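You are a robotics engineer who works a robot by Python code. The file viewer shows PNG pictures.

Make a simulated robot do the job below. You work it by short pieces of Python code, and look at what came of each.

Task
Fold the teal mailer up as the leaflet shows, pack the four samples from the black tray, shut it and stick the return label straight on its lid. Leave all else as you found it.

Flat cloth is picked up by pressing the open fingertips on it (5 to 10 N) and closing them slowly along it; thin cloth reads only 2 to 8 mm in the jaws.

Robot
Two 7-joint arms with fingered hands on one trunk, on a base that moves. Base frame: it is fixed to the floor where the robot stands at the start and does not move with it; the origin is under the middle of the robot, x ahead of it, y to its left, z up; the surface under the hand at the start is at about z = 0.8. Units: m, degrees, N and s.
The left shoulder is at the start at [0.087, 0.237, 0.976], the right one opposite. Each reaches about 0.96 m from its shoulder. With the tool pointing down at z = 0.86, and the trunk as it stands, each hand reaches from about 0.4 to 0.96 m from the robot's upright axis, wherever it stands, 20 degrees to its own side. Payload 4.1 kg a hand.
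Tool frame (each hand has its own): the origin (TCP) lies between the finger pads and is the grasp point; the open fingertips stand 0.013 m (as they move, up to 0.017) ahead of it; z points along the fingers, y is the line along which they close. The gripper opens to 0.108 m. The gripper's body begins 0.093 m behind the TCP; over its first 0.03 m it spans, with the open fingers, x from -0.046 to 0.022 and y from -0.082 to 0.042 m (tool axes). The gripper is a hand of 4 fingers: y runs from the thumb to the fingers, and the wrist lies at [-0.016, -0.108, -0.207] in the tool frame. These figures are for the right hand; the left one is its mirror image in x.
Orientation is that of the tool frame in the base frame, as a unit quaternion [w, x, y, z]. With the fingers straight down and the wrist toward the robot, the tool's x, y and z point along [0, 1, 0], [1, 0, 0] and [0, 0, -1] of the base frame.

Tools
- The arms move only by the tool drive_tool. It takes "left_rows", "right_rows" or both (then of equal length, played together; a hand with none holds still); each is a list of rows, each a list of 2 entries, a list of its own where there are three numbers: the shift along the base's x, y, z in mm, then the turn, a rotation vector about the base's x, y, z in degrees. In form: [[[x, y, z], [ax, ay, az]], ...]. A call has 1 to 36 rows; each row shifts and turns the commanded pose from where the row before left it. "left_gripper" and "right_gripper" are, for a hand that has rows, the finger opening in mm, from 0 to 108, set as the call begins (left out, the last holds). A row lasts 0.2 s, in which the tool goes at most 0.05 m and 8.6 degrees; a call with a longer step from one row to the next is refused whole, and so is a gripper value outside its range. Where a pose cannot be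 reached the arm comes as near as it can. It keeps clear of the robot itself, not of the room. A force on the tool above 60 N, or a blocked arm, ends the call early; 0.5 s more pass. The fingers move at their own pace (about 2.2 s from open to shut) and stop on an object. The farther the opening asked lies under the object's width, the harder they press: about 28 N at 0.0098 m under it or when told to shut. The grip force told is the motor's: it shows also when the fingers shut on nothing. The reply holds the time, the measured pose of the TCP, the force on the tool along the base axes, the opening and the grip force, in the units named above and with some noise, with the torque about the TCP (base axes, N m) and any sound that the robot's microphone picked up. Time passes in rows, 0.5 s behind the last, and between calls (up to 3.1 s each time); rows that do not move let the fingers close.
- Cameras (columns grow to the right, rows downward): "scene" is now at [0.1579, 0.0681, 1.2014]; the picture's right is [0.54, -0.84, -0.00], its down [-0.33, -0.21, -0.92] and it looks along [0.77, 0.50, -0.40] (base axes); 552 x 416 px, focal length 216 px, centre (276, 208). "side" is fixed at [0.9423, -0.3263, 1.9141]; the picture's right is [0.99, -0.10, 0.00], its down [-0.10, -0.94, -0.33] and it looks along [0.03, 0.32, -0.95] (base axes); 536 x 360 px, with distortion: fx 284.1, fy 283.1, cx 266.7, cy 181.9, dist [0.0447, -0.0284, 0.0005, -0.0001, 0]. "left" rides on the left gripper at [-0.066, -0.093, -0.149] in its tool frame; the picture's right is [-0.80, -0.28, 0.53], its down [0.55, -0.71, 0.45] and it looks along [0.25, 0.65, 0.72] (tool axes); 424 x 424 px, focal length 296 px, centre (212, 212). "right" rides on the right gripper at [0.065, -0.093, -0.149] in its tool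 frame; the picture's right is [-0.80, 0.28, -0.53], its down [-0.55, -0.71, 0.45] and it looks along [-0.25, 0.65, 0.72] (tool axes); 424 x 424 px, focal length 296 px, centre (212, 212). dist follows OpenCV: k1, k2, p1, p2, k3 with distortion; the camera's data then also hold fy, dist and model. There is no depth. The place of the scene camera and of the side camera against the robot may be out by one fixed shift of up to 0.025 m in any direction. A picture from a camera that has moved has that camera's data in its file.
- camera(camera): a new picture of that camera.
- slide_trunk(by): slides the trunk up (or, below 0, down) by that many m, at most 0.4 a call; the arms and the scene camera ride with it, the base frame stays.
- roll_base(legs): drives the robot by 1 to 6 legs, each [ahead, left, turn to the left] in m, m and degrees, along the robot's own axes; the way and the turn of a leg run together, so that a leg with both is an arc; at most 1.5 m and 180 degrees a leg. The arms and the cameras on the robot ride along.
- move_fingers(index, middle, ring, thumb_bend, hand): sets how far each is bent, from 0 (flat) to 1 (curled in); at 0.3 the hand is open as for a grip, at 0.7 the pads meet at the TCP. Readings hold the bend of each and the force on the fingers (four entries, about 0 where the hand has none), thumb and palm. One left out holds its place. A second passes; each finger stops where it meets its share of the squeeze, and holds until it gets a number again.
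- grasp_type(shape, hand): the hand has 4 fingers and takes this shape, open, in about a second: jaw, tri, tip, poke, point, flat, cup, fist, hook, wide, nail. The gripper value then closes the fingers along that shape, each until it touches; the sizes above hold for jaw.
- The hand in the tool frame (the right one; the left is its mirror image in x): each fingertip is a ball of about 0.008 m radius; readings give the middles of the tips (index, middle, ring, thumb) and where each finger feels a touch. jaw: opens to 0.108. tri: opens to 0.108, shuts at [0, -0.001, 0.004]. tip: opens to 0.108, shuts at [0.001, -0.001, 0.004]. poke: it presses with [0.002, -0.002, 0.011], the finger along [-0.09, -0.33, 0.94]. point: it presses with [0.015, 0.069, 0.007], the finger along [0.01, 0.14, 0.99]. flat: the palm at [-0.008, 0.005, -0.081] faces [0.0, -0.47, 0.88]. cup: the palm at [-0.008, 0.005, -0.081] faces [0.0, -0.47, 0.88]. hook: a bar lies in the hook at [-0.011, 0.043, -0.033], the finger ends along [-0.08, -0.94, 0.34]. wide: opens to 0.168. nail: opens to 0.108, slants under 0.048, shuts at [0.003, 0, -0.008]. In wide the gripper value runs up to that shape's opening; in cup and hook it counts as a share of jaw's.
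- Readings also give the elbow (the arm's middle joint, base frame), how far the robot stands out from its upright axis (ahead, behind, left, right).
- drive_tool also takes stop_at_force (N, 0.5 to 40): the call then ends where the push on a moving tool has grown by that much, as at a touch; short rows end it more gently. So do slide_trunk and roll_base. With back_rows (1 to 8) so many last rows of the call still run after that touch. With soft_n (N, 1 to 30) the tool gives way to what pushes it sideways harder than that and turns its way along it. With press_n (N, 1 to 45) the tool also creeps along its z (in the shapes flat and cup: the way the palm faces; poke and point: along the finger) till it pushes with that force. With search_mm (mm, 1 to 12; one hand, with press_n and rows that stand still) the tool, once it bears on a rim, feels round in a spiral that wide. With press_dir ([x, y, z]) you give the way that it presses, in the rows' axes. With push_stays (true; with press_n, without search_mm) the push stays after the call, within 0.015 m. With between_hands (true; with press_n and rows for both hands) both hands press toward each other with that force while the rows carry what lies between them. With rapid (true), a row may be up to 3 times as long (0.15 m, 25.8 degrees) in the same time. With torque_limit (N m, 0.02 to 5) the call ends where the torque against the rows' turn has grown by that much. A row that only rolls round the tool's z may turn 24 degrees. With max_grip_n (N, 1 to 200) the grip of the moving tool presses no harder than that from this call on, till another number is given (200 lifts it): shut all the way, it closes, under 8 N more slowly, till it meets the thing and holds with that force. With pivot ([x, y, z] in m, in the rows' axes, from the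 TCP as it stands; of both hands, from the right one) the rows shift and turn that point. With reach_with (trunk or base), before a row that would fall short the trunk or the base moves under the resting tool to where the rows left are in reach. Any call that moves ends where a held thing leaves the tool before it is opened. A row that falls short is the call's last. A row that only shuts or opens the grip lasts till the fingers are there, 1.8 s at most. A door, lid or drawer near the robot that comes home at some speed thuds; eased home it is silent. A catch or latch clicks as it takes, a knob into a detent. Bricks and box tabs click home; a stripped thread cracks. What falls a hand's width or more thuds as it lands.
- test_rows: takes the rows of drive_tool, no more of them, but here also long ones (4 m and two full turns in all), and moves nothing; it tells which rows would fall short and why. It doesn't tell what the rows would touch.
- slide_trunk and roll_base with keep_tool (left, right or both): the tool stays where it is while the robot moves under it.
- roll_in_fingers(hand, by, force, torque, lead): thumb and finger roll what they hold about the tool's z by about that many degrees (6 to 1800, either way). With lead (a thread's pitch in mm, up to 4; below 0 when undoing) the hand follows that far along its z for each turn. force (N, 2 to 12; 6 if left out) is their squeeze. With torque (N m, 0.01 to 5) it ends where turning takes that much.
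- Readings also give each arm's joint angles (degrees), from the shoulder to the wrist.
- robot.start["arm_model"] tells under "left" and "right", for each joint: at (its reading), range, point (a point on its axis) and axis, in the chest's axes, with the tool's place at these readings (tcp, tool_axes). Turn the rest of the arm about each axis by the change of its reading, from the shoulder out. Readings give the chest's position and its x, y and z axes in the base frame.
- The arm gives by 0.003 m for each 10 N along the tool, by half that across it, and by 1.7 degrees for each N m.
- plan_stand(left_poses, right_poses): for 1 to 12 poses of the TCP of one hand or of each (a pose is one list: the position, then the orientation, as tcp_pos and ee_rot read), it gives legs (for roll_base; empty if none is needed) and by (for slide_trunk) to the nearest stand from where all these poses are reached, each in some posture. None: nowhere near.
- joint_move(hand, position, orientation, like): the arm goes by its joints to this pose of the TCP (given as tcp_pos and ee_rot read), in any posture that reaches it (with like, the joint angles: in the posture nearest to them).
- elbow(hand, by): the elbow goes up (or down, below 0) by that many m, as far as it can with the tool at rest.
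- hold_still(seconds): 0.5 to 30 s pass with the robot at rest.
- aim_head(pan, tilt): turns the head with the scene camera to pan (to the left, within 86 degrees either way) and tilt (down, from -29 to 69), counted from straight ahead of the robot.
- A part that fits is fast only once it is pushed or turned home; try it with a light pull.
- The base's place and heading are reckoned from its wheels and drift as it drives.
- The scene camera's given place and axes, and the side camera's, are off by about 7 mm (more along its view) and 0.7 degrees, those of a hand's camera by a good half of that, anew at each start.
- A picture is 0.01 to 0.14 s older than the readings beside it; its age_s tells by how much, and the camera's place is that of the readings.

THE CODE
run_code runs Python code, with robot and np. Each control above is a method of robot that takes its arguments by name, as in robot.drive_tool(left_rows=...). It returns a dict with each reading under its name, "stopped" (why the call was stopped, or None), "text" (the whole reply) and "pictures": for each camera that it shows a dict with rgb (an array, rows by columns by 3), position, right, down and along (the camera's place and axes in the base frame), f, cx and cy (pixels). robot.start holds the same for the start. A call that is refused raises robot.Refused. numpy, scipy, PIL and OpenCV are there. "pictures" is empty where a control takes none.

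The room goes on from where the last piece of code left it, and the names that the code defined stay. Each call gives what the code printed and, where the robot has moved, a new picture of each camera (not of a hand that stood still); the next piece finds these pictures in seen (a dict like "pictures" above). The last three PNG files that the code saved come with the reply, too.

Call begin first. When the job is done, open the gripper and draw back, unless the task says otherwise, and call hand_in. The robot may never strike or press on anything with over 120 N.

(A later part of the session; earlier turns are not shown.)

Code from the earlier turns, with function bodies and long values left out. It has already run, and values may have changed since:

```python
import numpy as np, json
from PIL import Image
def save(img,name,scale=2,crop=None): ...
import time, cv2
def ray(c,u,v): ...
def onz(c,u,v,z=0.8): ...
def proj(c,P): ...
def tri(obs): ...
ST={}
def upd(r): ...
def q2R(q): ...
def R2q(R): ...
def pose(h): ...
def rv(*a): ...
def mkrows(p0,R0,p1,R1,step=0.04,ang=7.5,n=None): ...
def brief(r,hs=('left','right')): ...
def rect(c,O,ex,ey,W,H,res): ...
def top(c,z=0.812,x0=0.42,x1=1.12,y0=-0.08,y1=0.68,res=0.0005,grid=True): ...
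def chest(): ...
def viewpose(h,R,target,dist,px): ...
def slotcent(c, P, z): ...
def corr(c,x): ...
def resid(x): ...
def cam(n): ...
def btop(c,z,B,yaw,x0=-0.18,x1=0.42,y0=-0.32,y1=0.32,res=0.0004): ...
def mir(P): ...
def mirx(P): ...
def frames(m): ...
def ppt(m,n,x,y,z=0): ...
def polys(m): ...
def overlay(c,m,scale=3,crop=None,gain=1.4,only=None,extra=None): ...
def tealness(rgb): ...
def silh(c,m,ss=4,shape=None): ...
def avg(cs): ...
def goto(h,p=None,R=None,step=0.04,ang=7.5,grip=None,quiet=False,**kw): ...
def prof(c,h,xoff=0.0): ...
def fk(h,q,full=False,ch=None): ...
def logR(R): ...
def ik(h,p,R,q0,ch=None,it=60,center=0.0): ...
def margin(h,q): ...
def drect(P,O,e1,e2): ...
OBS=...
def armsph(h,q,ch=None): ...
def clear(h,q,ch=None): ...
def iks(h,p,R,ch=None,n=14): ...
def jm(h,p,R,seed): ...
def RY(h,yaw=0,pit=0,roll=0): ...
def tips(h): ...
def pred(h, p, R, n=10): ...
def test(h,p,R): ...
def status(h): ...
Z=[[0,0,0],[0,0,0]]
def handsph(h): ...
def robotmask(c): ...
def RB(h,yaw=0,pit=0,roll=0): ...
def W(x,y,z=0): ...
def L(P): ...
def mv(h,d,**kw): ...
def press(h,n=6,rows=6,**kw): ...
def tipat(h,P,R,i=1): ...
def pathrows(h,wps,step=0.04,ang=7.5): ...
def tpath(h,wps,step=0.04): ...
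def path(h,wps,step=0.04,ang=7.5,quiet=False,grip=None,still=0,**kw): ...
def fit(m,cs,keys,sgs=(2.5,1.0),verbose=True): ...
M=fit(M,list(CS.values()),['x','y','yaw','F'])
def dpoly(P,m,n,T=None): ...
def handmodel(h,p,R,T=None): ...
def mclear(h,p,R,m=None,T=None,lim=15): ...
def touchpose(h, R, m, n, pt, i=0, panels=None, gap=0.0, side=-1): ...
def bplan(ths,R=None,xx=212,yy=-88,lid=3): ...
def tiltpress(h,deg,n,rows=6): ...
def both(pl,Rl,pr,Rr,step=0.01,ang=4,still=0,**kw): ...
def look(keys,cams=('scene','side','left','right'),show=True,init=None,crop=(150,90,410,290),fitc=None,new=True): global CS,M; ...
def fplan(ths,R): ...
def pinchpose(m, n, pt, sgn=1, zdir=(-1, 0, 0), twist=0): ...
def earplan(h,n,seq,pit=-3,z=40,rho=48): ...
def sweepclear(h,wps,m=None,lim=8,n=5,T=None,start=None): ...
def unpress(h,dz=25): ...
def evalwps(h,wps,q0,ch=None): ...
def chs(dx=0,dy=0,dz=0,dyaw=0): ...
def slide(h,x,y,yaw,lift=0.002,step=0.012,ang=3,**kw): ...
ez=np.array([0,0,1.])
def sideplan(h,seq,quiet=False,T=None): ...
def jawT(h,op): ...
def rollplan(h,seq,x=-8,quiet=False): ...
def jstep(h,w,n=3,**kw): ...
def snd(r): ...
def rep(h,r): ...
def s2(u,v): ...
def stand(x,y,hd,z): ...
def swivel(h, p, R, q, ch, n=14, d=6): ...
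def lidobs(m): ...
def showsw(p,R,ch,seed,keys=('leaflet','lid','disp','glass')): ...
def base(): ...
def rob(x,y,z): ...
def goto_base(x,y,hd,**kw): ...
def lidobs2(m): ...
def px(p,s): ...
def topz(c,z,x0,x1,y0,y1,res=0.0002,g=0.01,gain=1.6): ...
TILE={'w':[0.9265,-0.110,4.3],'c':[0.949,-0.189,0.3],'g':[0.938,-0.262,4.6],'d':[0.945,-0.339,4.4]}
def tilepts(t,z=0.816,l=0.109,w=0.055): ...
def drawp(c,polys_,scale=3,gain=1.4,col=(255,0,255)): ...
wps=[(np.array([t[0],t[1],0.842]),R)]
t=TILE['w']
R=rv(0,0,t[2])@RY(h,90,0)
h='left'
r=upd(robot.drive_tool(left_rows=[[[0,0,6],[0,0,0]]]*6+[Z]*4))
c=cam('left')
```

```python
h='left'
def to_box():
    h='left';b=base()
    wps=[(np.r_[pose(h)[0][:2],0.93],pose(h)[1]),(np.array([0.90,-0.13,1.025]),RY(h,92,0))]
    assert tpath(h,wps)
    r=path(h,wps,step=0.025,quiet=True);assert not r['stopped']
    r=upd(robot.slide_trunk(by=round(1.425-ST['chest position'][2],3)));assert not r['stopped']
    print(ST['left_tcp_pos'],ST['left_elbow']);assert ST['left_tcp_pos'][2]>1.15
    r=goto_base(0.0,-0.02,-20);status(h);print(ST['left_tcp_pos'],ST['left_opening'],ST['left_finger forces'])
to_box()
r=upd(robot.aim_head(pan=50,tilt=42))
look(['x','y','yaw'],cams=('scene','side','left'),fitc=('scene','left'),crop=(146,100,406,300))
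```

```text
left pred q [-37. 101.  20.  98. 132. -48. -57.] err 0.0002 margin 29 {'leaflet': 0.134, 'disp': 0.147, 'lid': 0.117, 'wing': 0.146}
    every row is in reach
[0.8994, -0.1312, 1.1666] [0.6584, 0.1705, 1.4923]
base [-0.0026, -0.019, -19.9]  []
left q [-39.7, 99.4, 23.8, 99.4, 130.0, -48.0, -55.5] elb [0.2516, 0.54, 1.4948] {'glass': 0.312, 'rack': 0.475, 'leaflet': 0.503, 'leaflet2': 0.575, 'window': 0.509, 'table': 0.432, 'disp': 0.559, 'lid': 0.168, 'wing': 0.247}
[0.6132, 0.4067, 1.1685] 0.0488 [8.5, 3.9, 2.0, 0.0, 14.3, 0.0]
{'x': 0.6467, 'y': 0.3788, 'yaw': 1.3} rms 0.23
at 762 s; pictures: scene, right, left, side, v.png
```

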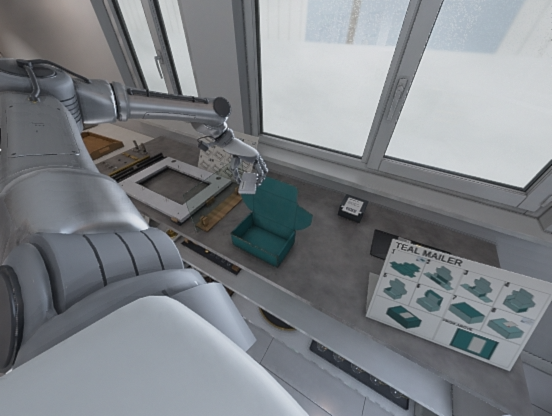

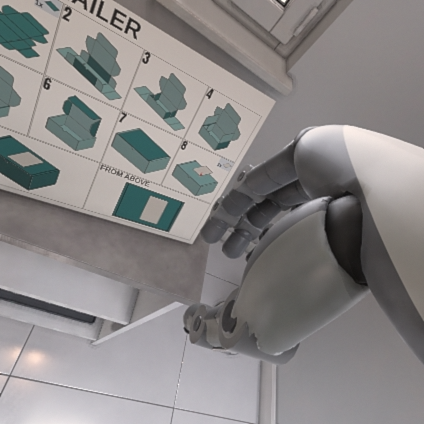

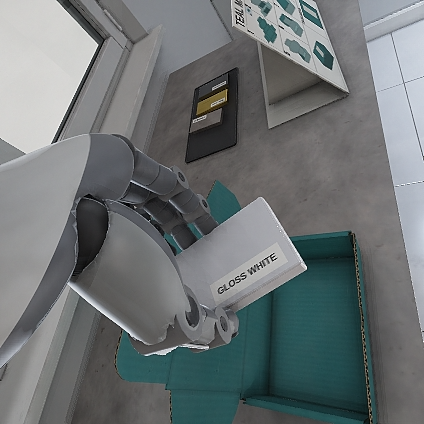

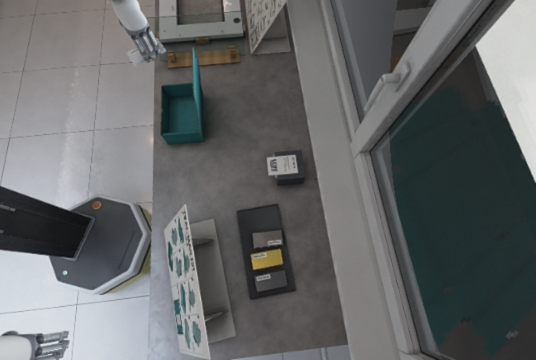

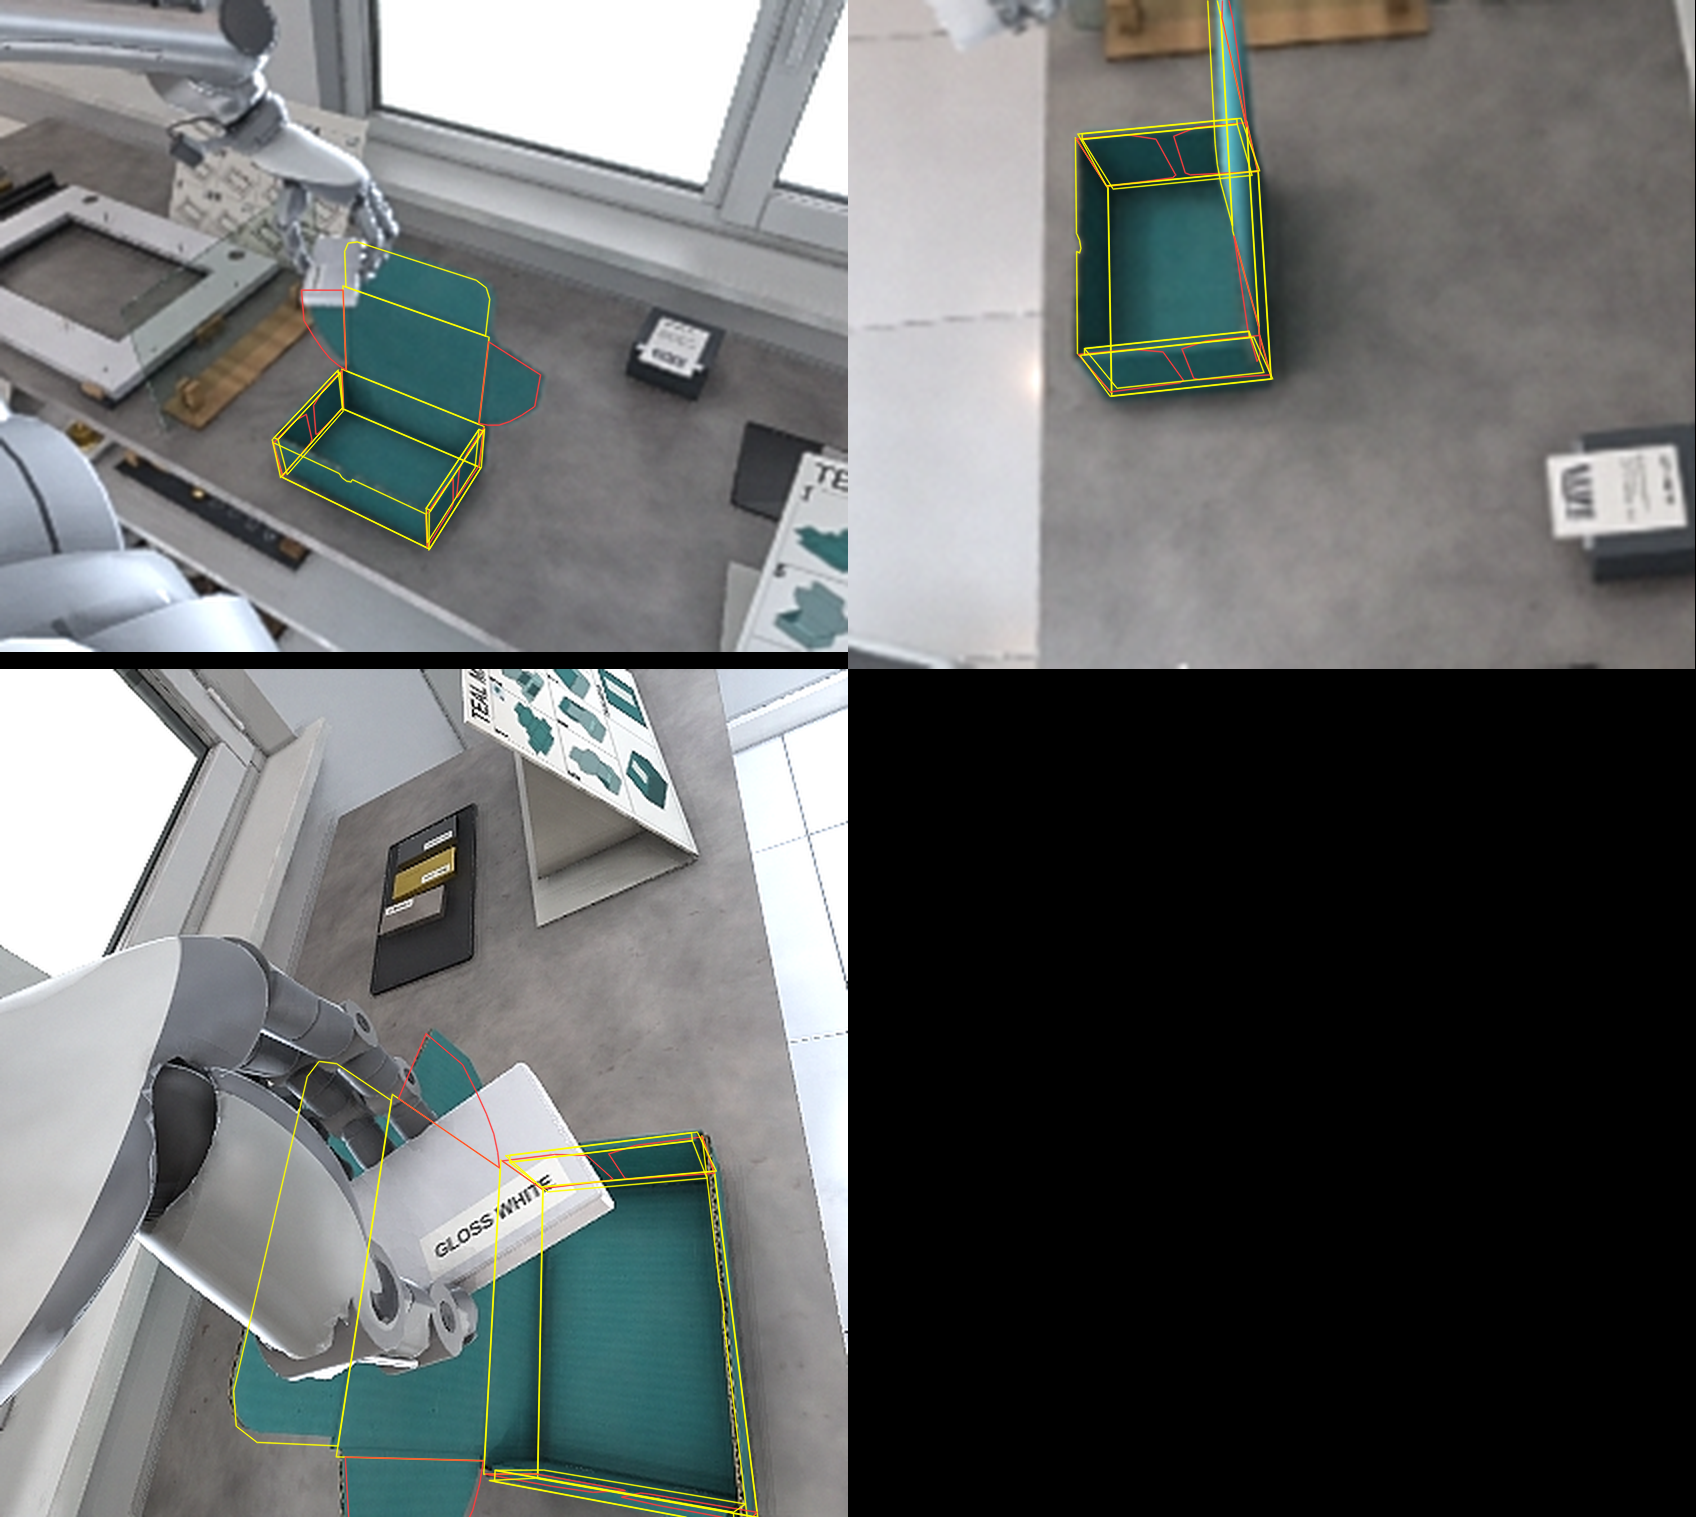

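```python
h='left'
def over_box(y):
    h='left';OBS.update(lidobs2(M))
    r=upd(robot.slide_trunk(by=round(1.29-ST['chest position'][2],3)));assert not r['stopped']
    wps=[(W(-8,y+15,190),RB(h,80,0)),(W(0,y,125),RB(h,90,0))]
    sweepclear(h,wps)
    assert tpath(h,wps)
    path(h,wps,step=0.02,quiet=True,still=2);status(h)
over_box(-42)
look(['x','y','yaw'],cams=('scene','side','left'),fitc=('scene','left'),crop=(146,100,406,300))
for y in(-42,42):print(mclear(h,W(0,y,16),RB(h,90,0),T=jawT(h,64),lim=20))
```

```text
sweep [{}, {}]
left pred q [ 12.  79. -19.  88. 115. -68. -73.] err 0.0002 margin 34 {'lid': 0.034, 'wing': 0.048}
    every row is in reach
left q [9.6, 78.7, -15.5, 89.2, 114.3, -69.3, -72.2] elb [0.3298, 0.5071, 1.2123] {'glass': 0.192, 'rack': 0.312, 'leaflet': 0.388, 'leaflet2': 0.449, 'window': 0.457, 'table': 0.188, 'disp': 0.372, 'lid': 0.038, 'wing': 0.051}
{'x': 0.6488, 'y': 0.376, 'yaw': 0.0} rms 0.118
{'base': ('Mt', 0), 'eFR': ('Id', 7), 'eBR': ('Md', 2), 'sR': ('Md', 5), 'tR': ('Mp', 11), 'iR': ('Md', -2), 'table': ('Mt', 4)}
{'base': ('Mt', 0), 'eFL': ('Td', 3), 'eBL': ('Td', 6), 'sL': ('Td', 5), 'tL': ('Tp', 4), 'iL': ('Td', -1), 'table': ('Mt', 4)}
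at 768 s; pictures: scene, right, left, side, v.png
```

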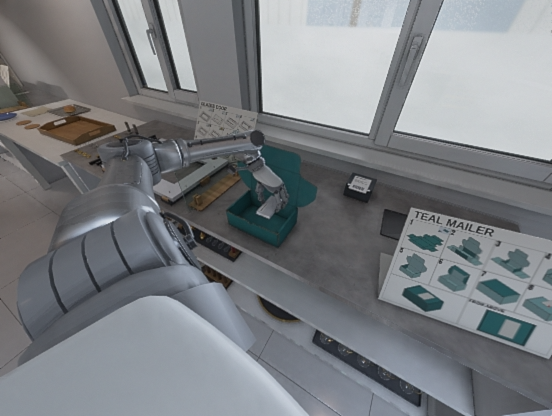

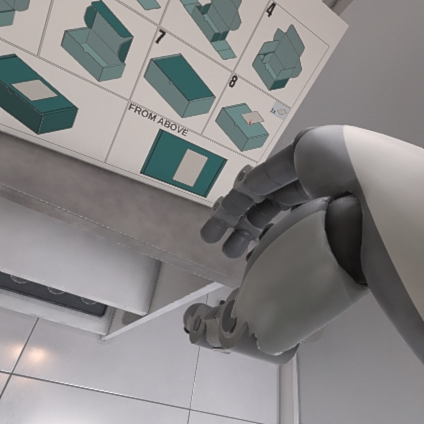

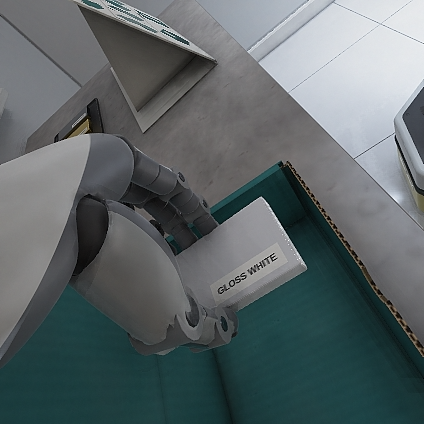

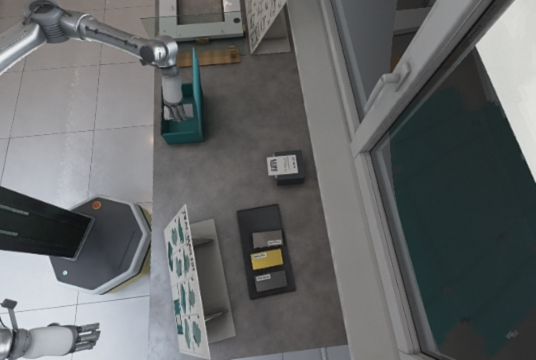

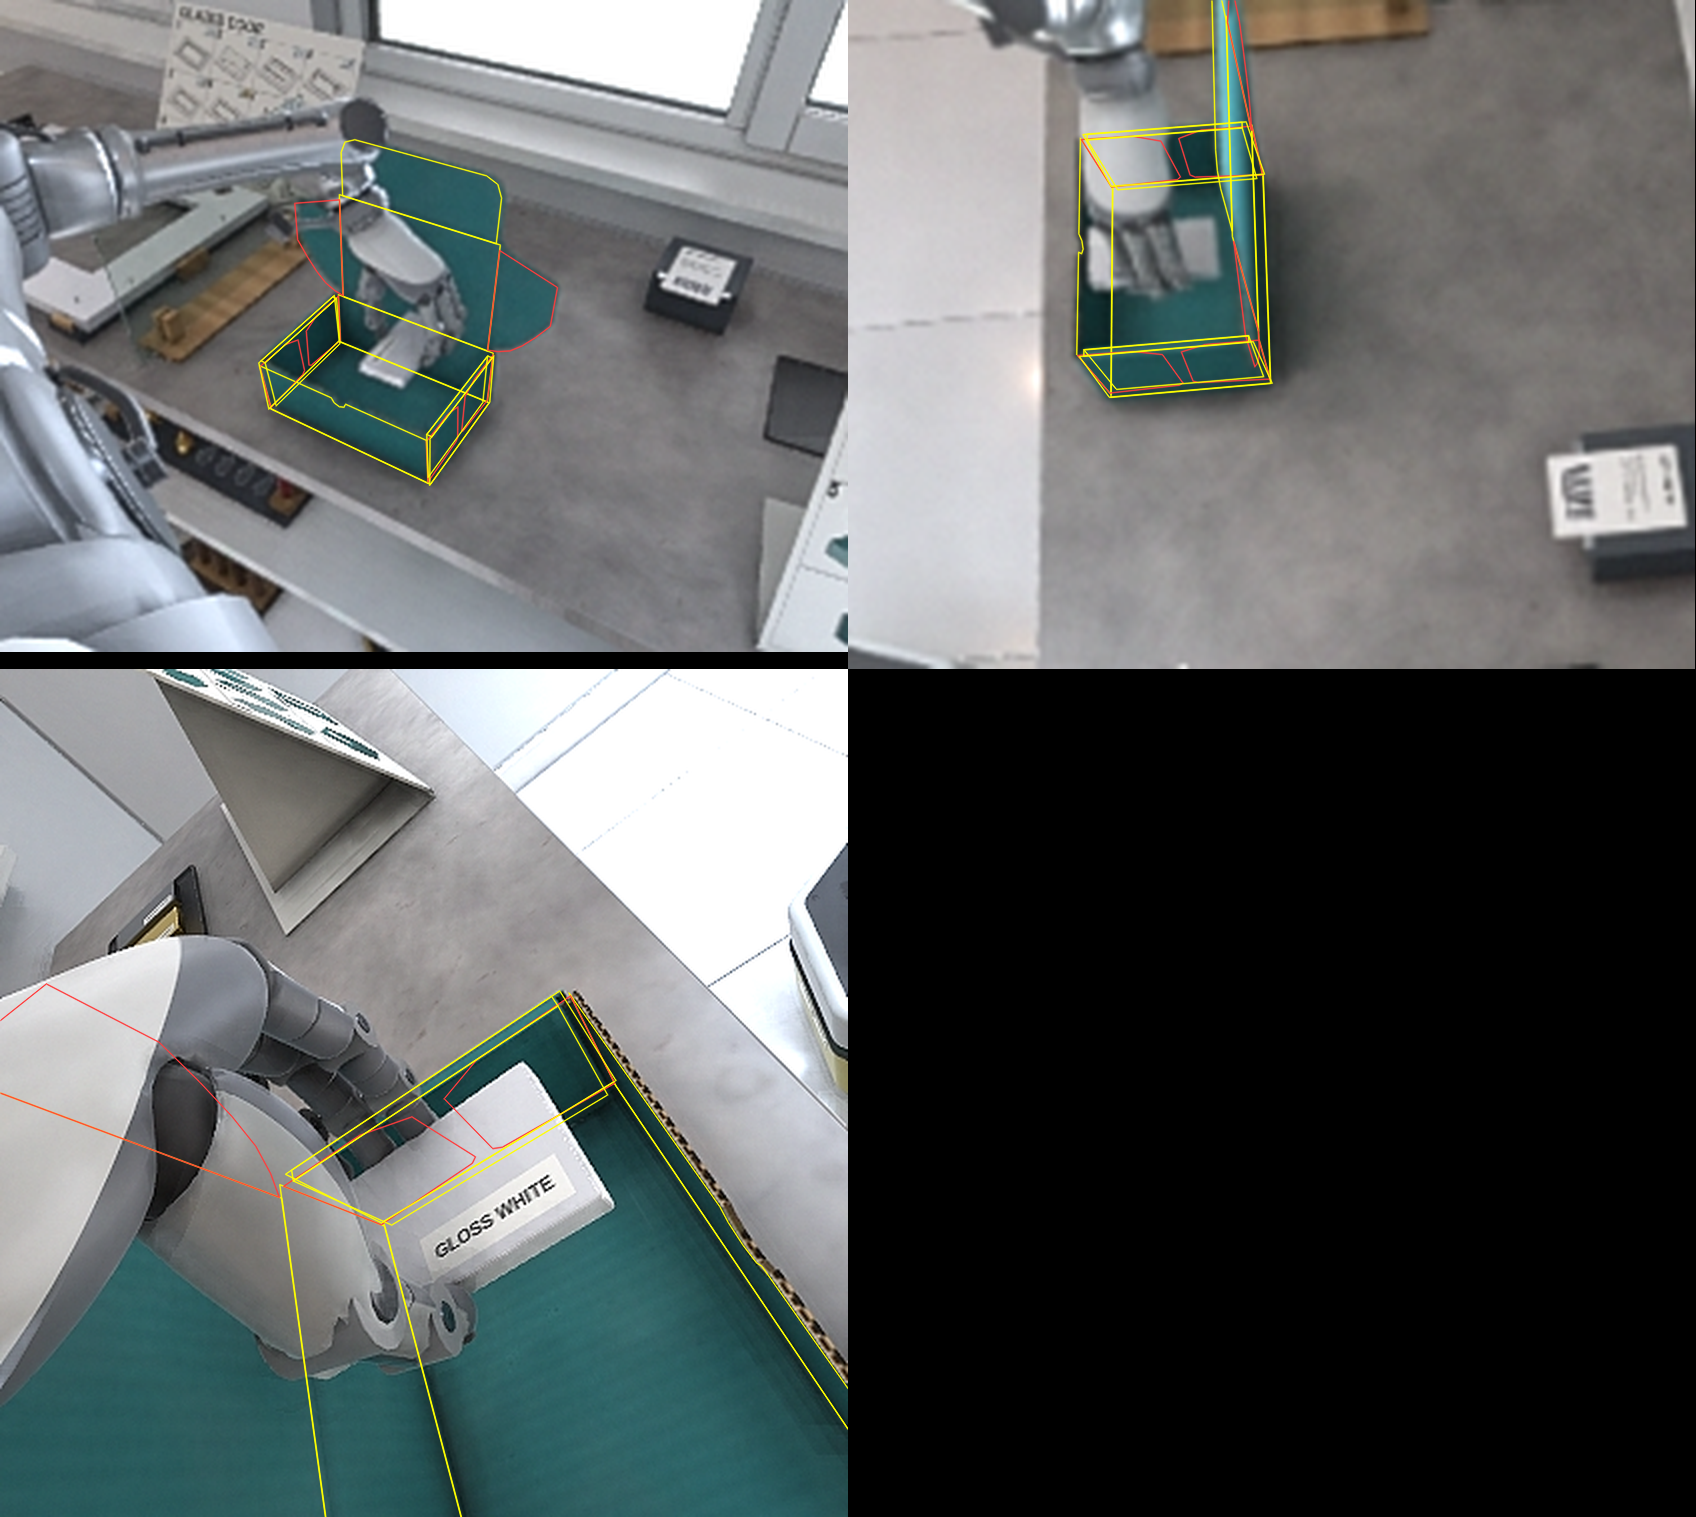

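```python
h='left'
def place(y,zexp,x=1):
    h='left';R=RB(h,90,0)
    r=path(h,[(W(x,y,100),R),(W(x,y,zexp+14),R)],step=0.015,stop_at_force=3,quiet=True)
    assert not r['stopped']
    r=path(h,[(W(x,y,zexp-6),R)],step=0.003,stop_at_force=2.5,quiet=True)
    l=L(pose(h)[0]);print('down at',l.round(1),snd(r))
    assert r['stopped'] and abs(l[2]-zexp)<4.5
    r=upd(robot.drive_tool(left_rows=[Z]*4,left_gripper=60));print(r['left_opening'],r['left_finger forces'],snd(r))
    p,R=pose(h)
    r=path(h,[(p+ez*0.02,R,0.007),(W(x-3,y*0.6,130),R),(W(-20,10,200),RB(h,80,0))],step=0.025,quiet=True);print(snd(r))
place(-36,16)
look(None,cams=('scene','side','left'),crop=(146,100,406,300))
```

```text
STOPPED: stopped in row 7 (left hand): the force on the tool changed by as much as was asked; the commanded pose now lies on the row's line, as far along as the tool got
left p [0.6506 0.3408 0.8159] F [0.5, -0.4, -0.4] op 0.0485 gf 16.1 ff [8.4, 3.9, 2.2, 0.0, 14.6, 0.0]
  TXT: left joints allow a turn about the tool's z of: [120.0, -290.0] | stopped in row 7 (left hand): the force on the tool changed by as much as was asked; the commanded pose now lies on the row's line, as far along as the tool got
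  err mm [0.8 0.8 5.9] deg [-0.1  0.1  0.3] meanF None touch [[-0.0092, 0.0271, 0.0038], [0.0088, 0.0273, 0.0039], [0.0271, 0.0268, 0.001], [0.0025, -0.0281, 0.0028]]
down at [  1.8 -35.2  15.9] ["stopped in row 7 (left hand): the force on the tool changed by as much as was asked; the commanded pose now lies on the row's line, as far along as the tool got"]
0.0615 [0.0, 0.4, 0.0, 0.0, 0.0, 0.0] []
[]
at 779 s; pictures: scene, left, side, v.png
```

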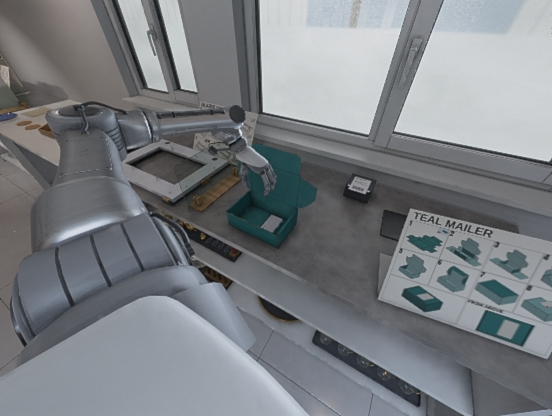

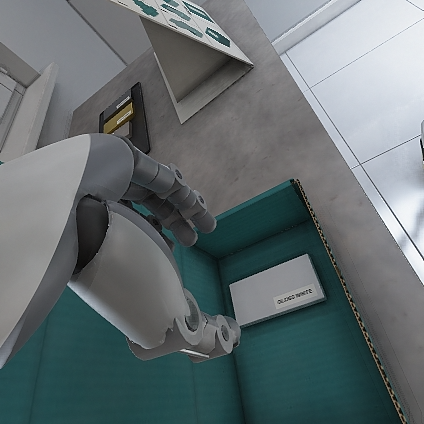

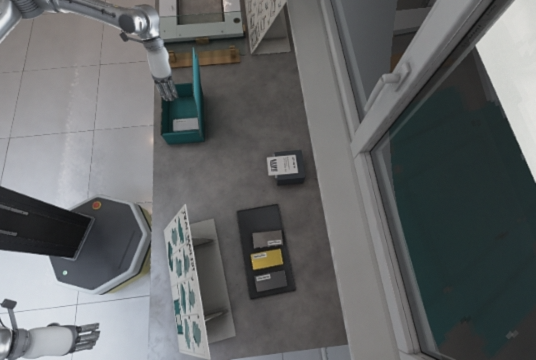

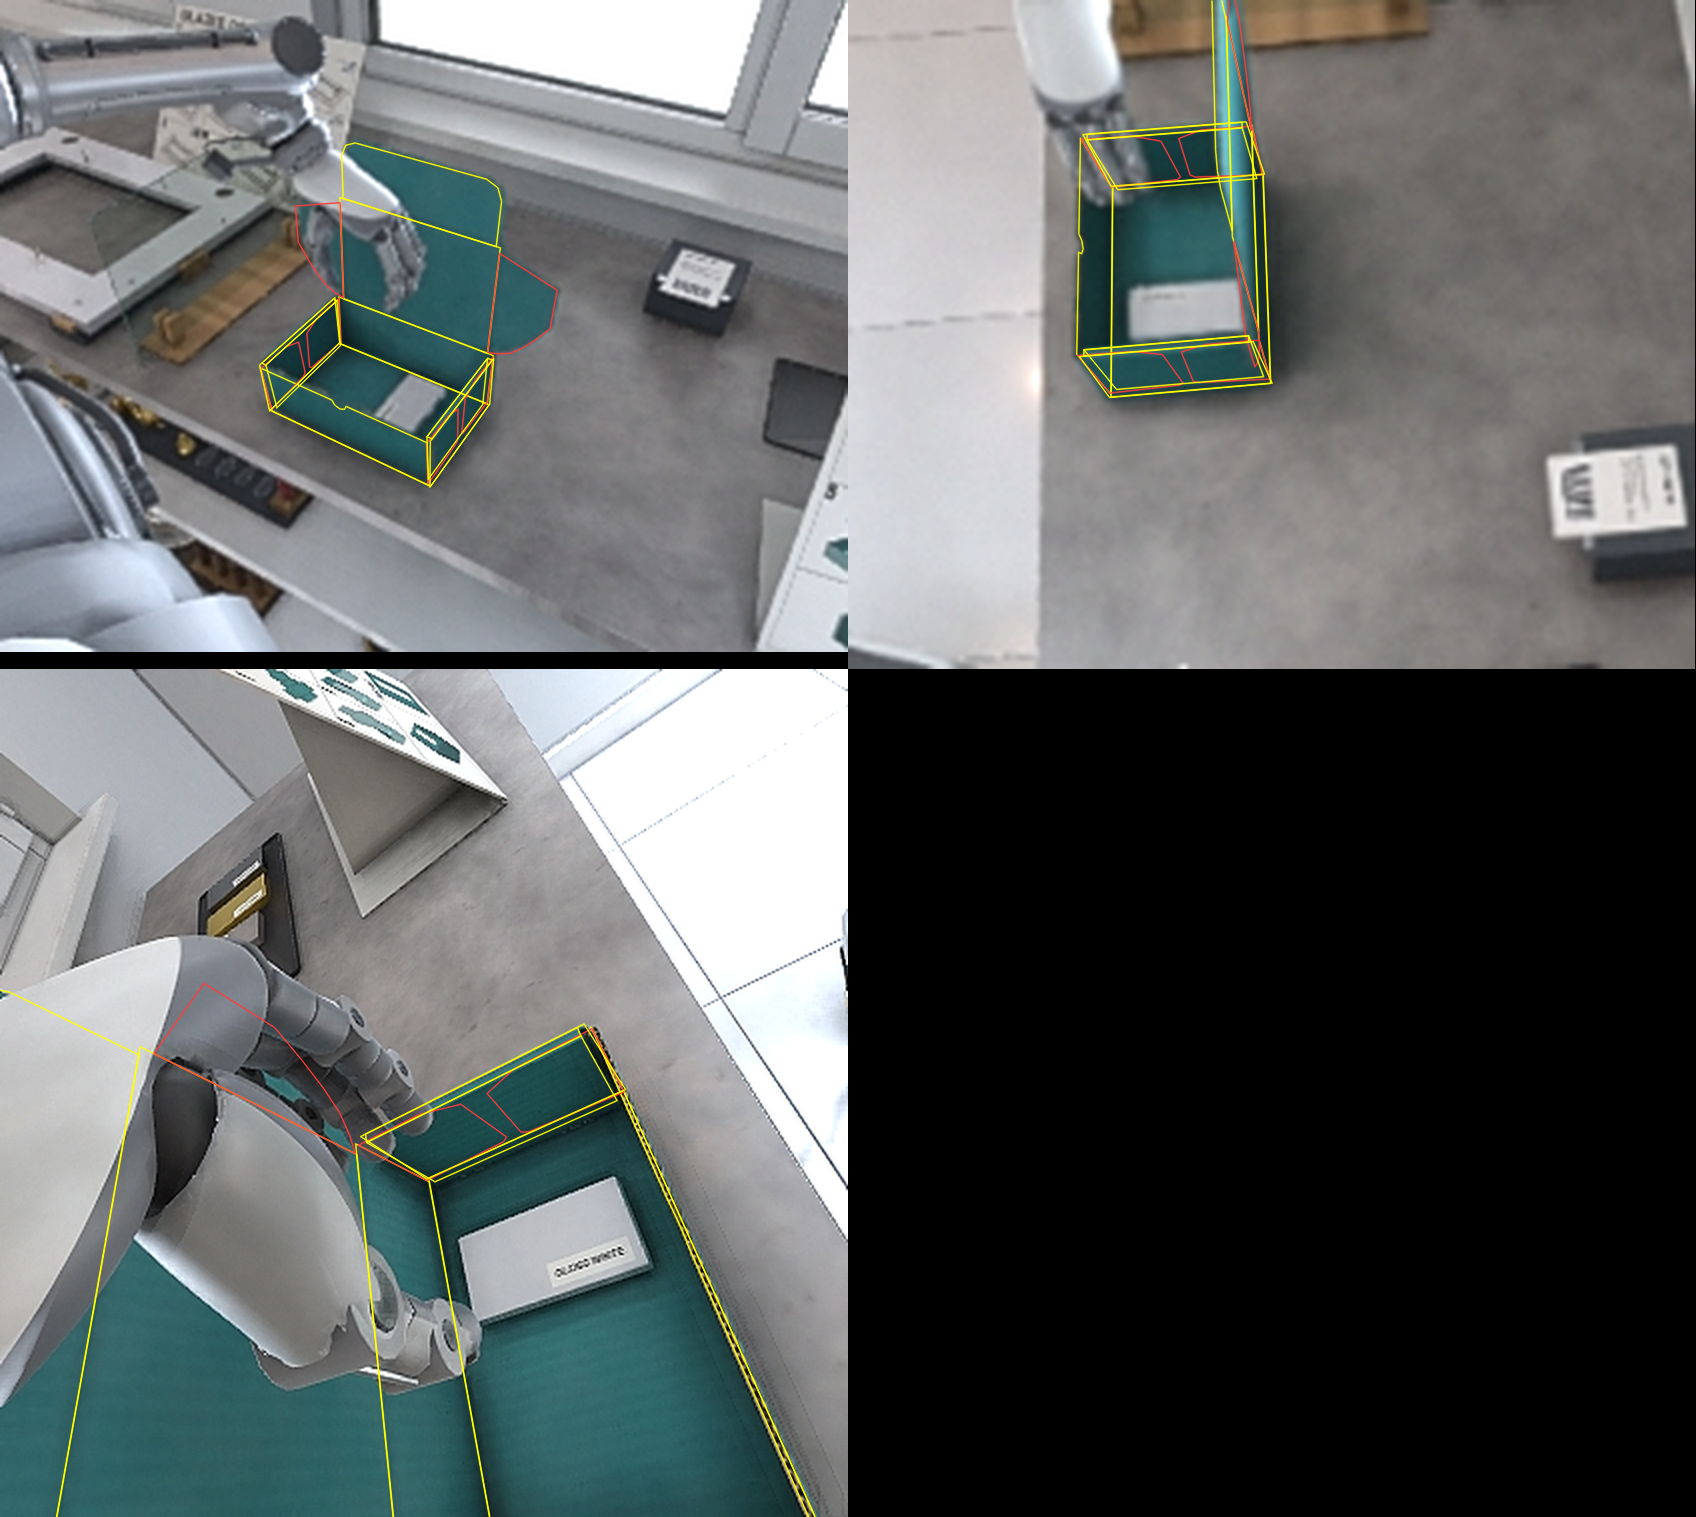

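```python
h='left'
def to_tray(k,by=-0.18):
    h='left'
    wps=[(np.array([0.613,0.407,1.025]),RY(h,61,0))]
    assert tpath(h,wps);path(h,wps,step=0.025,quiet=True)
    r=upd(robot.slide_trunk(by=round(1.425-ST['chest position'][2],3)));assert not r['stopped'] and ST['left_tcp_pos'][2]>1.15
    r=goto_base(0.15,by,-50.5);assert not r['stopped']
    r=upd(robot.slide_trunk(by=round(1.29-ST['chest position'][2],3)));status(h)
    t=TILE[k];R=rv(0,0,t[2])@RY(h,90,0)
    wps=[(np.array([t[0]+0.02,t[1]+0.03,0.93]),R),(np.array([t[0]+0.03,t[1]+0.03,0.87]),R)]
    assert tpath(h,wps);path(h,wps,step=0.025,quiet=True,still=3);status(h)
    c=cam('left');ks='wcgd'['wcgd'.index(k):]
    im=topz(c,0.816,0.85,1.02,t[1]-0.13,t[1]+0.07,0.0002)
    for kk in ks:
        P=tilepts(TILE[kk]);uv=np.c_[(t[1]+0.07-P[:,1])/0.0002,(1.02-P[:,0])/0.0002];cv2.polylines(im,[np.round(uv*16).astype(np.int32)],True,(255,0,255),1,cv2.LINE_AA,4)
    Image.fromarray(im).save('a.png');return c
c=to_tray('c')
```

```text
left pred q [-37. 102.  17.  98. 134. -46. -58.] err 0.0002 margin 29 {'lid': 0.075, 'wing': 0.107}
    every row is in reach
base [0.1381, -0.1812, -51.2]  []
left q [-39.1, 99.9, 21.3, 99.4, 131.0, -46.3, -56.9] elb [0.6557, 0.1547, 1.3655] {'glass': 0.552, 'rack': 0.664, 'leaflet': 0.146, 'leaflet2': 0.702, 'window': 0.206, 'table': 0.289, 'disp': 0.285, 'lid': 0.223, 'wing': 0.267}
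left pred q [ 11.  75. -20.  71. 113. -56. -64.] err 0.0001 margin 32 {'leaflet': 0.125, 'window': 0.12, 'table': 0.131, 'lid': 0.146}
    every row is in reach
left q [8.7, 74.9, -16.5, 72.1, 111.1, -56.7, -62.5] elb [0.6972, 0.0919, 1.1873] {'glass': 0.552, 'rack': 0.6, 'leaflet': 0.125, 'leaflet2': 0.677, 'window': 0.123, 'table': 0.132, 'disp': 0.152, 'lid': 0.14, 'wing': 0.148}
at 791 s; pictures: scene, right, left, side, a.png
```

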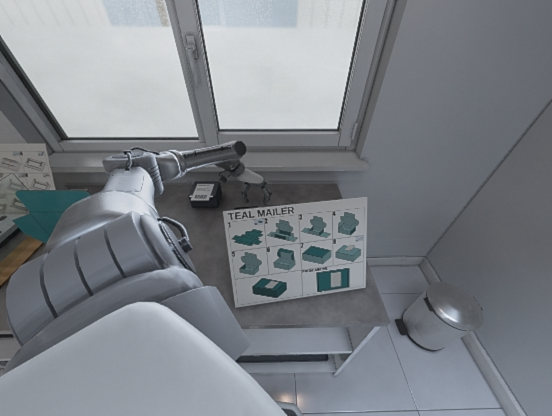

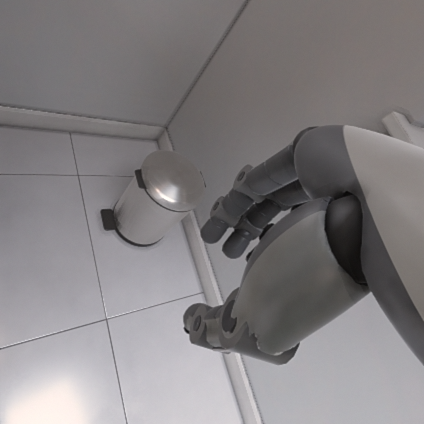

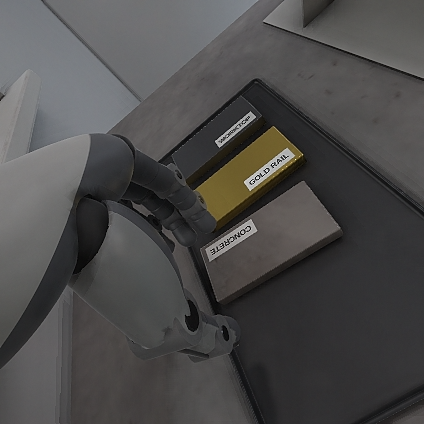

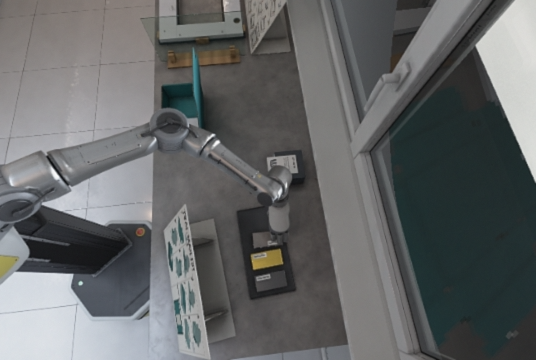

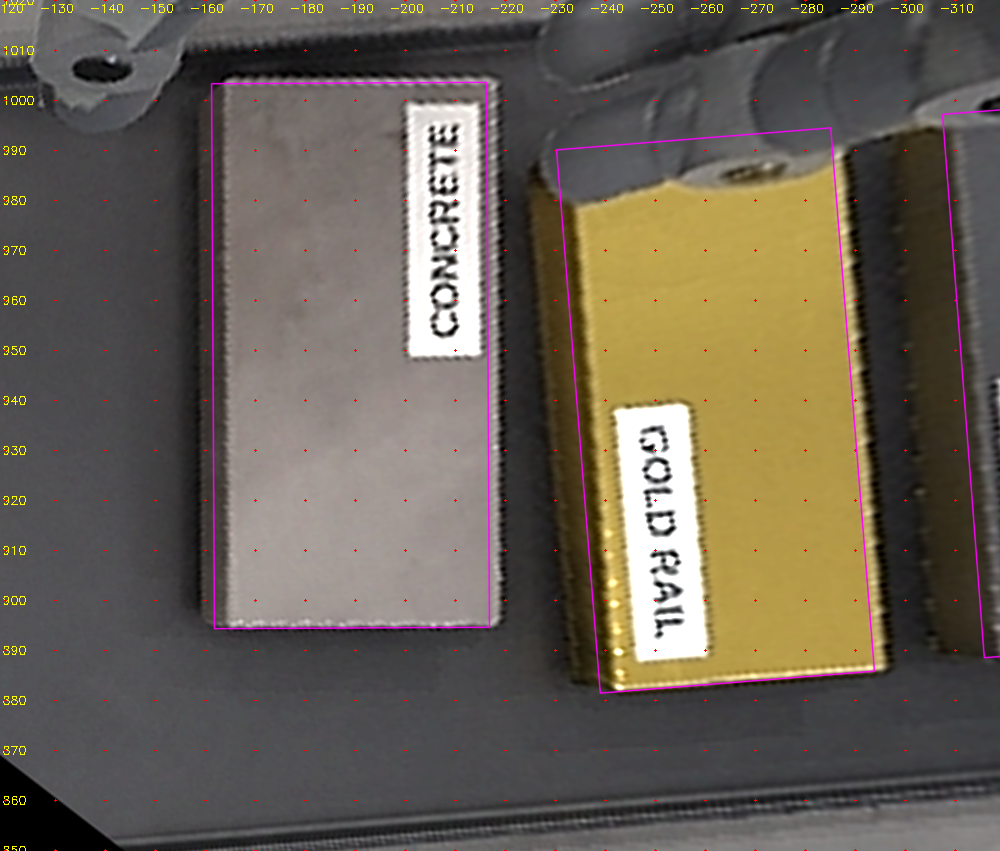

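```python
h='left'
for k in 'cgd':TILE[k][1]-=0.0018;TILE[k][0]+=0.0004
def pick(k,drag=True,fo=8.0,dx=0.0):
    h='left';t=TILE[k];R=rv(0,0,t[2])@RY(h,90,0);e_y=rv(0,0,t[2])@[0,1,0];e_x=rv(0,0,t[2])@[1,0,0]
    op=68 if drag else 62
    c0=np.array([t[0],t[1],0])+e_x*dx+e_y*((op/2+7.5)-27.6-fo)/1000
    path(h,[(c0+ez*0.84,R)],step=0.015,grip=op,still=3,quiet=True)
    if np.linalg.norm(pose(h)[0][:2]-c0[:2])>0.0012:path(h,[(c0+ez*0.835,R)],step=0.003,still=1,quiet=True)
    if drag:
        r=path(h,[(c0+ez*0.8225,R)],step=0.003,stop_at_force=2,quiet=True);print('dip',pose(h)[0],r['left_touch'])
        assert pose(h)[0][2]<0.8265
        r=upd(robot.drive_tool(left_rows=[[(e_y*2).tolist(),[0,0,0]]]*5+[Z]));print('drag',pose(h)[0],r['left_contact_force'],r['left_touch'])
    p=pose(h)[0]
    r=path(h,[(np.r_[p[:2],0.812],R)],step=0.003,stop_at_force=2.5,quiet=True);print('down',pose(h)[0])
    assert pose(h)[0][2]<0.8192
    r=upd(robot.drive_tool(left_rows=[Z]*6,left_gripper=35,max_grip_n=16,press_n=2));print(r['left_opening'],r['left_finger forces'],r['left_touch'])
    r=upd(robot.drive_tool(left_rows=[[[0,0,6],[0,0,0]]]*6+[Z]*4));print(r['left_opening'],r['left_finger forces'],r['left_mean force'],r['left_torque'],snd(r))
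    c=cam('left');p,R=pose(h)
    P=np.array([p+R@[a*0.0545,b*0.0277,0.001] for a,b in((1,1),(1,-1),(-1,-1),(-1,1))])
    Image.fromarray(drawp(c,[P],2)).save('a.png')
pick('c',dx=-0.004)
```

```text
Traceback (most recent call last):
  File "code120", line 21, in <module>
    pick('c',dx=-0.004)
    ~~~~^^^^^^^^^^^^^^^
  File "code120", line 10, in pick
    r=path(h,[(c0+ez*0.8225,R)],step=0.003,stop_at_force=2,quiet=True);print('dip',pose(h)[0],r['left_touch'])
                                                                                              ~^^^^^^^^^^^^^^
KeyError: 'left_touch'
at 794 s; pictures: scene, left, side
```

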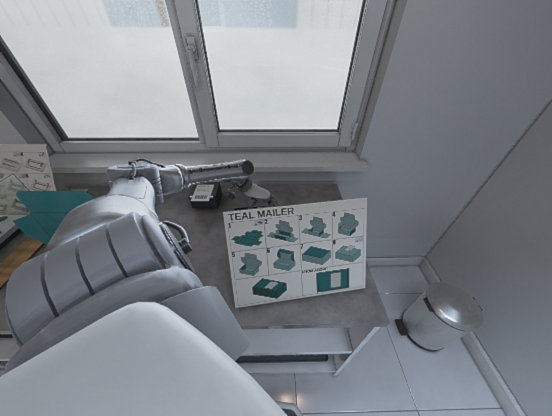

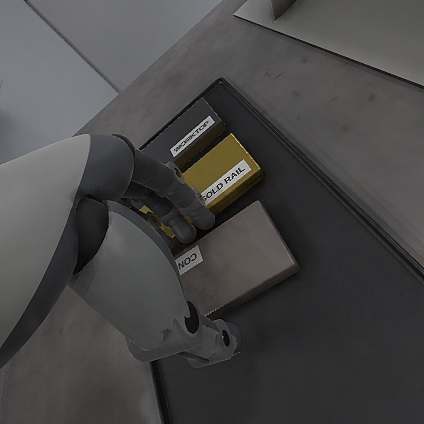

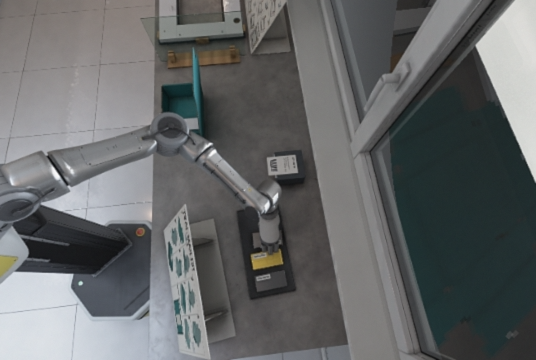

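```python
print(pose('left')[0],tips('left').round(4))
def pick(k,drag=True,fo=8.0,dx=0.0,resume=False):
    h='left';t=TILE[k];R=rv(0,0,t[2])@RY(h,90,0);e_y=rv(0,0,t[2])@[0,1,0];e_x=rv(0,0,t[2])@[1,0,0]
    op=68 if drag else 62
    c0=np.array([t[0],t[1],0])+e_x*dx+e_y*((op/2+7.5)-27.6-fo)/1000
    if not resume:
        path(h,[(c0+ez*0.84,R)],step=0.015,grip=op,still=3,quiet=True)
        if np.linalg.norm(pose(h)[0][:2]-c0[:2])>0.0012:path(h,[(c0+ez*0.835,R)],step=0.003,still=1,quiet=True)
        if drag:r=path(h,[(c0+ez*0.8225,R)],step=0.003,stop_at_force=2,quiet=True);print('dip',pose(h)[0],r.get('left_touch'))
    if drag:
        assert pose(h)[0][2]<0.8265
        r=upd(robot.drive_tool(left_rows=[[(e_y*2).tolist(),[0,0,0]]]*5+[Z]));print('drag',pose(h)[0],r['left_contact_force'],r.get('left_touch'))
    p=pose(h)[0]
    r=path(h,[(np.r_[p[:2],0.812],R)],step=0.003,stop_at_force=2.5,quiet=True);print('down',pose(h)[0])
    assert pose(h)[0][2]<0.8192
    r=upd(robot.drive_tool(left_rows=[Z]*6,left_gripper=35,max_grip_n=16,press_n=2));print(r['left_opening'],r['left_finger forces'],r.get('left_touch'))
    r=upd(robot.drive_tool(left_rows=[[[0,0,6],[0,0,0]]]*6+[Z]*4));print(r['left_opening'],r['left_finger forces'],r['left_mean force'],r['left_torque'],snd(r))
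    c=cam('left');p,R=pose(h)
    P=np.array([p+R@[a*0.0545,b*0.0277,0.001] for a,b in((1,1),(1,-1),(-1,-1),(-1,1))])
    Image.fromarray(drawp(c,[P],2)).save('a.png')
pick('c',dx=-0.004,resume=True)
```

```text
[ 0.944  -0.1855  0.8242] [[ 0.9361 -0.227   0.8201]
 [ 0.953  -0.2256  0.82  ]
 [ 0.9728 -0.2272  0.824 ]
 [ 0.9482 -0.1434  0.8214]]
drag [ 0.9437 -0.1757  0.8229] [0.1, -0.3, 0.1] None
STOPPED: stopped in row 4 (left hand): the force on the tool changed by as much as was asked; the commanded pose now lies on the row's line, as far along as the tool got
left p [ 0.9437 -0.177   0.8163] F [0.4, 0.1, 0.3] op 0.0667 gf 0.0 ff [0.0, 0.8, 0.0, 0.0, 0.0, 0.0]
  TXT: left joints allow a turn about the tool's z of: [70.0, -20.0] | stopped in row 4 (left hand): the force on the tool changed by as much as was asked; the commanded pose now lies on the row's line, as far along as the tool got
  err mm [ 0.  -1.3  4.3] deg [ 0.  -0.1  0. ] meanF None touch [None, [0.0143, 0.0407, 0.0133], None, None]
down [ 0.9437 -0.177   0.8163]
0.0488 [9.7, 5.2, 2.0, 0.1, 15.1, 0.1] [[-0.0094, 0.0273, 0.0058], [0.0101, 0.0276, 0.0052], [0.0277, 0.0278, 0.0008], [0.0029, -0.0278, 0.0028]]
0.0491 [8.3, 4.8, 2.1, 0.0, 15.1, 0.0] [0.09, 0.32, -0.58] [0.02, 0.0, -0.01] []
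at 802 s; pictures: scene, left, side, a.png
```

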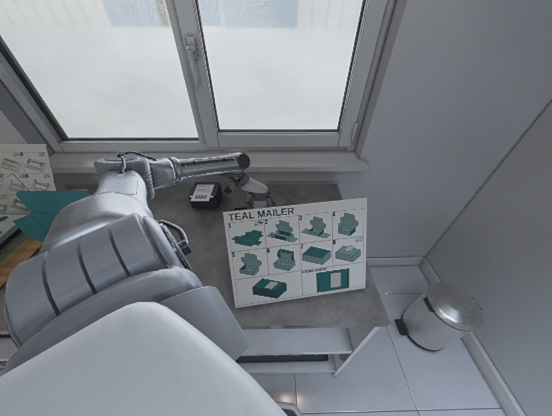

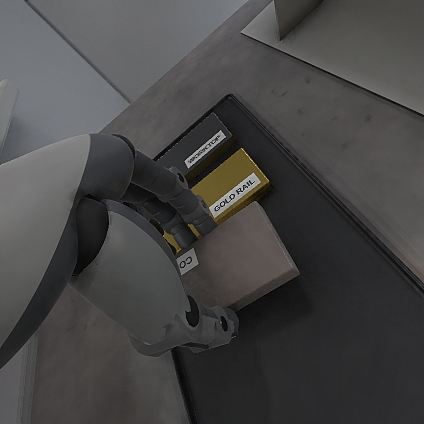

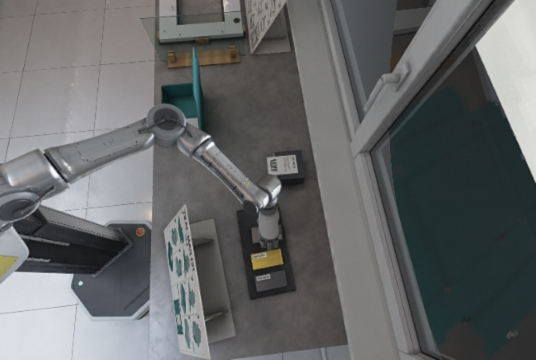

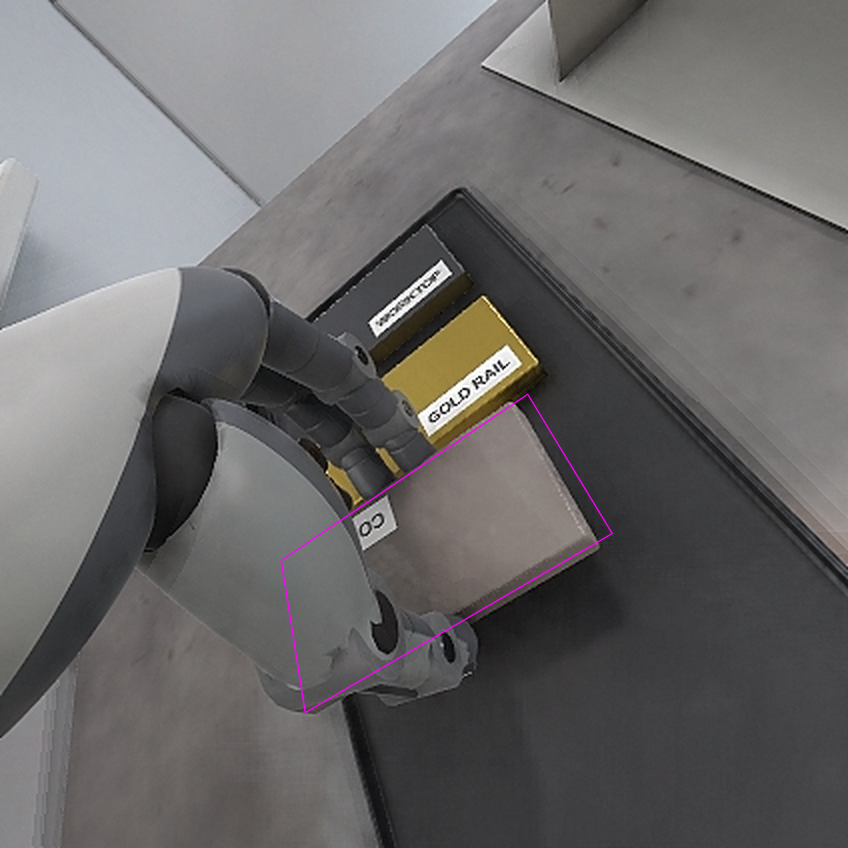

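```python
to_box()
over_box(20)
look(['x','y','yaw'],cams=('scene','side','left'),fitc=('scene','left'),crop=(146,100,406,300))
```

```text
left pred q [-37. 100.  18.  97. 133. -47. -59.] err 0.0003 margin 29 {'leaflet': 0.128, 'lid': 0.134}
    every row is in reach
[0.9016, -0.1309, 1.1579] [0.659, 0.162, 1.4939]
base [0.0033, -0.0209, -19.0]  []
left q [-37.5, 99.7, 19.9, 96.9, 132.1, -48.1, -58.4] elb [0.2586, 0.5407, 1.4966] {'glass': 0.291, 'rack': 0.456, 'leaflet': 0.517, 'leaflet2': 0.555, 'window': 0.502, 'table': 0.421, 'disp': 0.556, 'lid': 0.152, 'wing': 0.232}
[0.6194, 0.4248, 1.1577] 0.0486 [8.2, 4.7, 2.1, 0.0, 14.9, 0.0]
sweep [{}, {}]
left pred q [ 10.  79. -16.  81. 118. -74. -82.] err 0.0 margin 32 {'glass': 0.149, 'lid': 0.036, 'wing': 0.048}
    every row is in reach
left q [8.1, 79.8, -14.0, 81.9, 117.7, -74.3, -81.8] elb [0.325, 0.5141, 1.2194] {'glass': 0.15, 'rack': 0.279, 'leaflet': 0.445, 'leaflet2': 0.422, 'window': 0.455, 'table': 0.189, 'disp': 0.402, 'lid': 0.041, 'wing': 0.053}
{'x': 0.6464, 'y': 0.3811, 'yaw': 0.5} rms 0.134
at 814 s; pictures: scene, right, left, side, v.png
```

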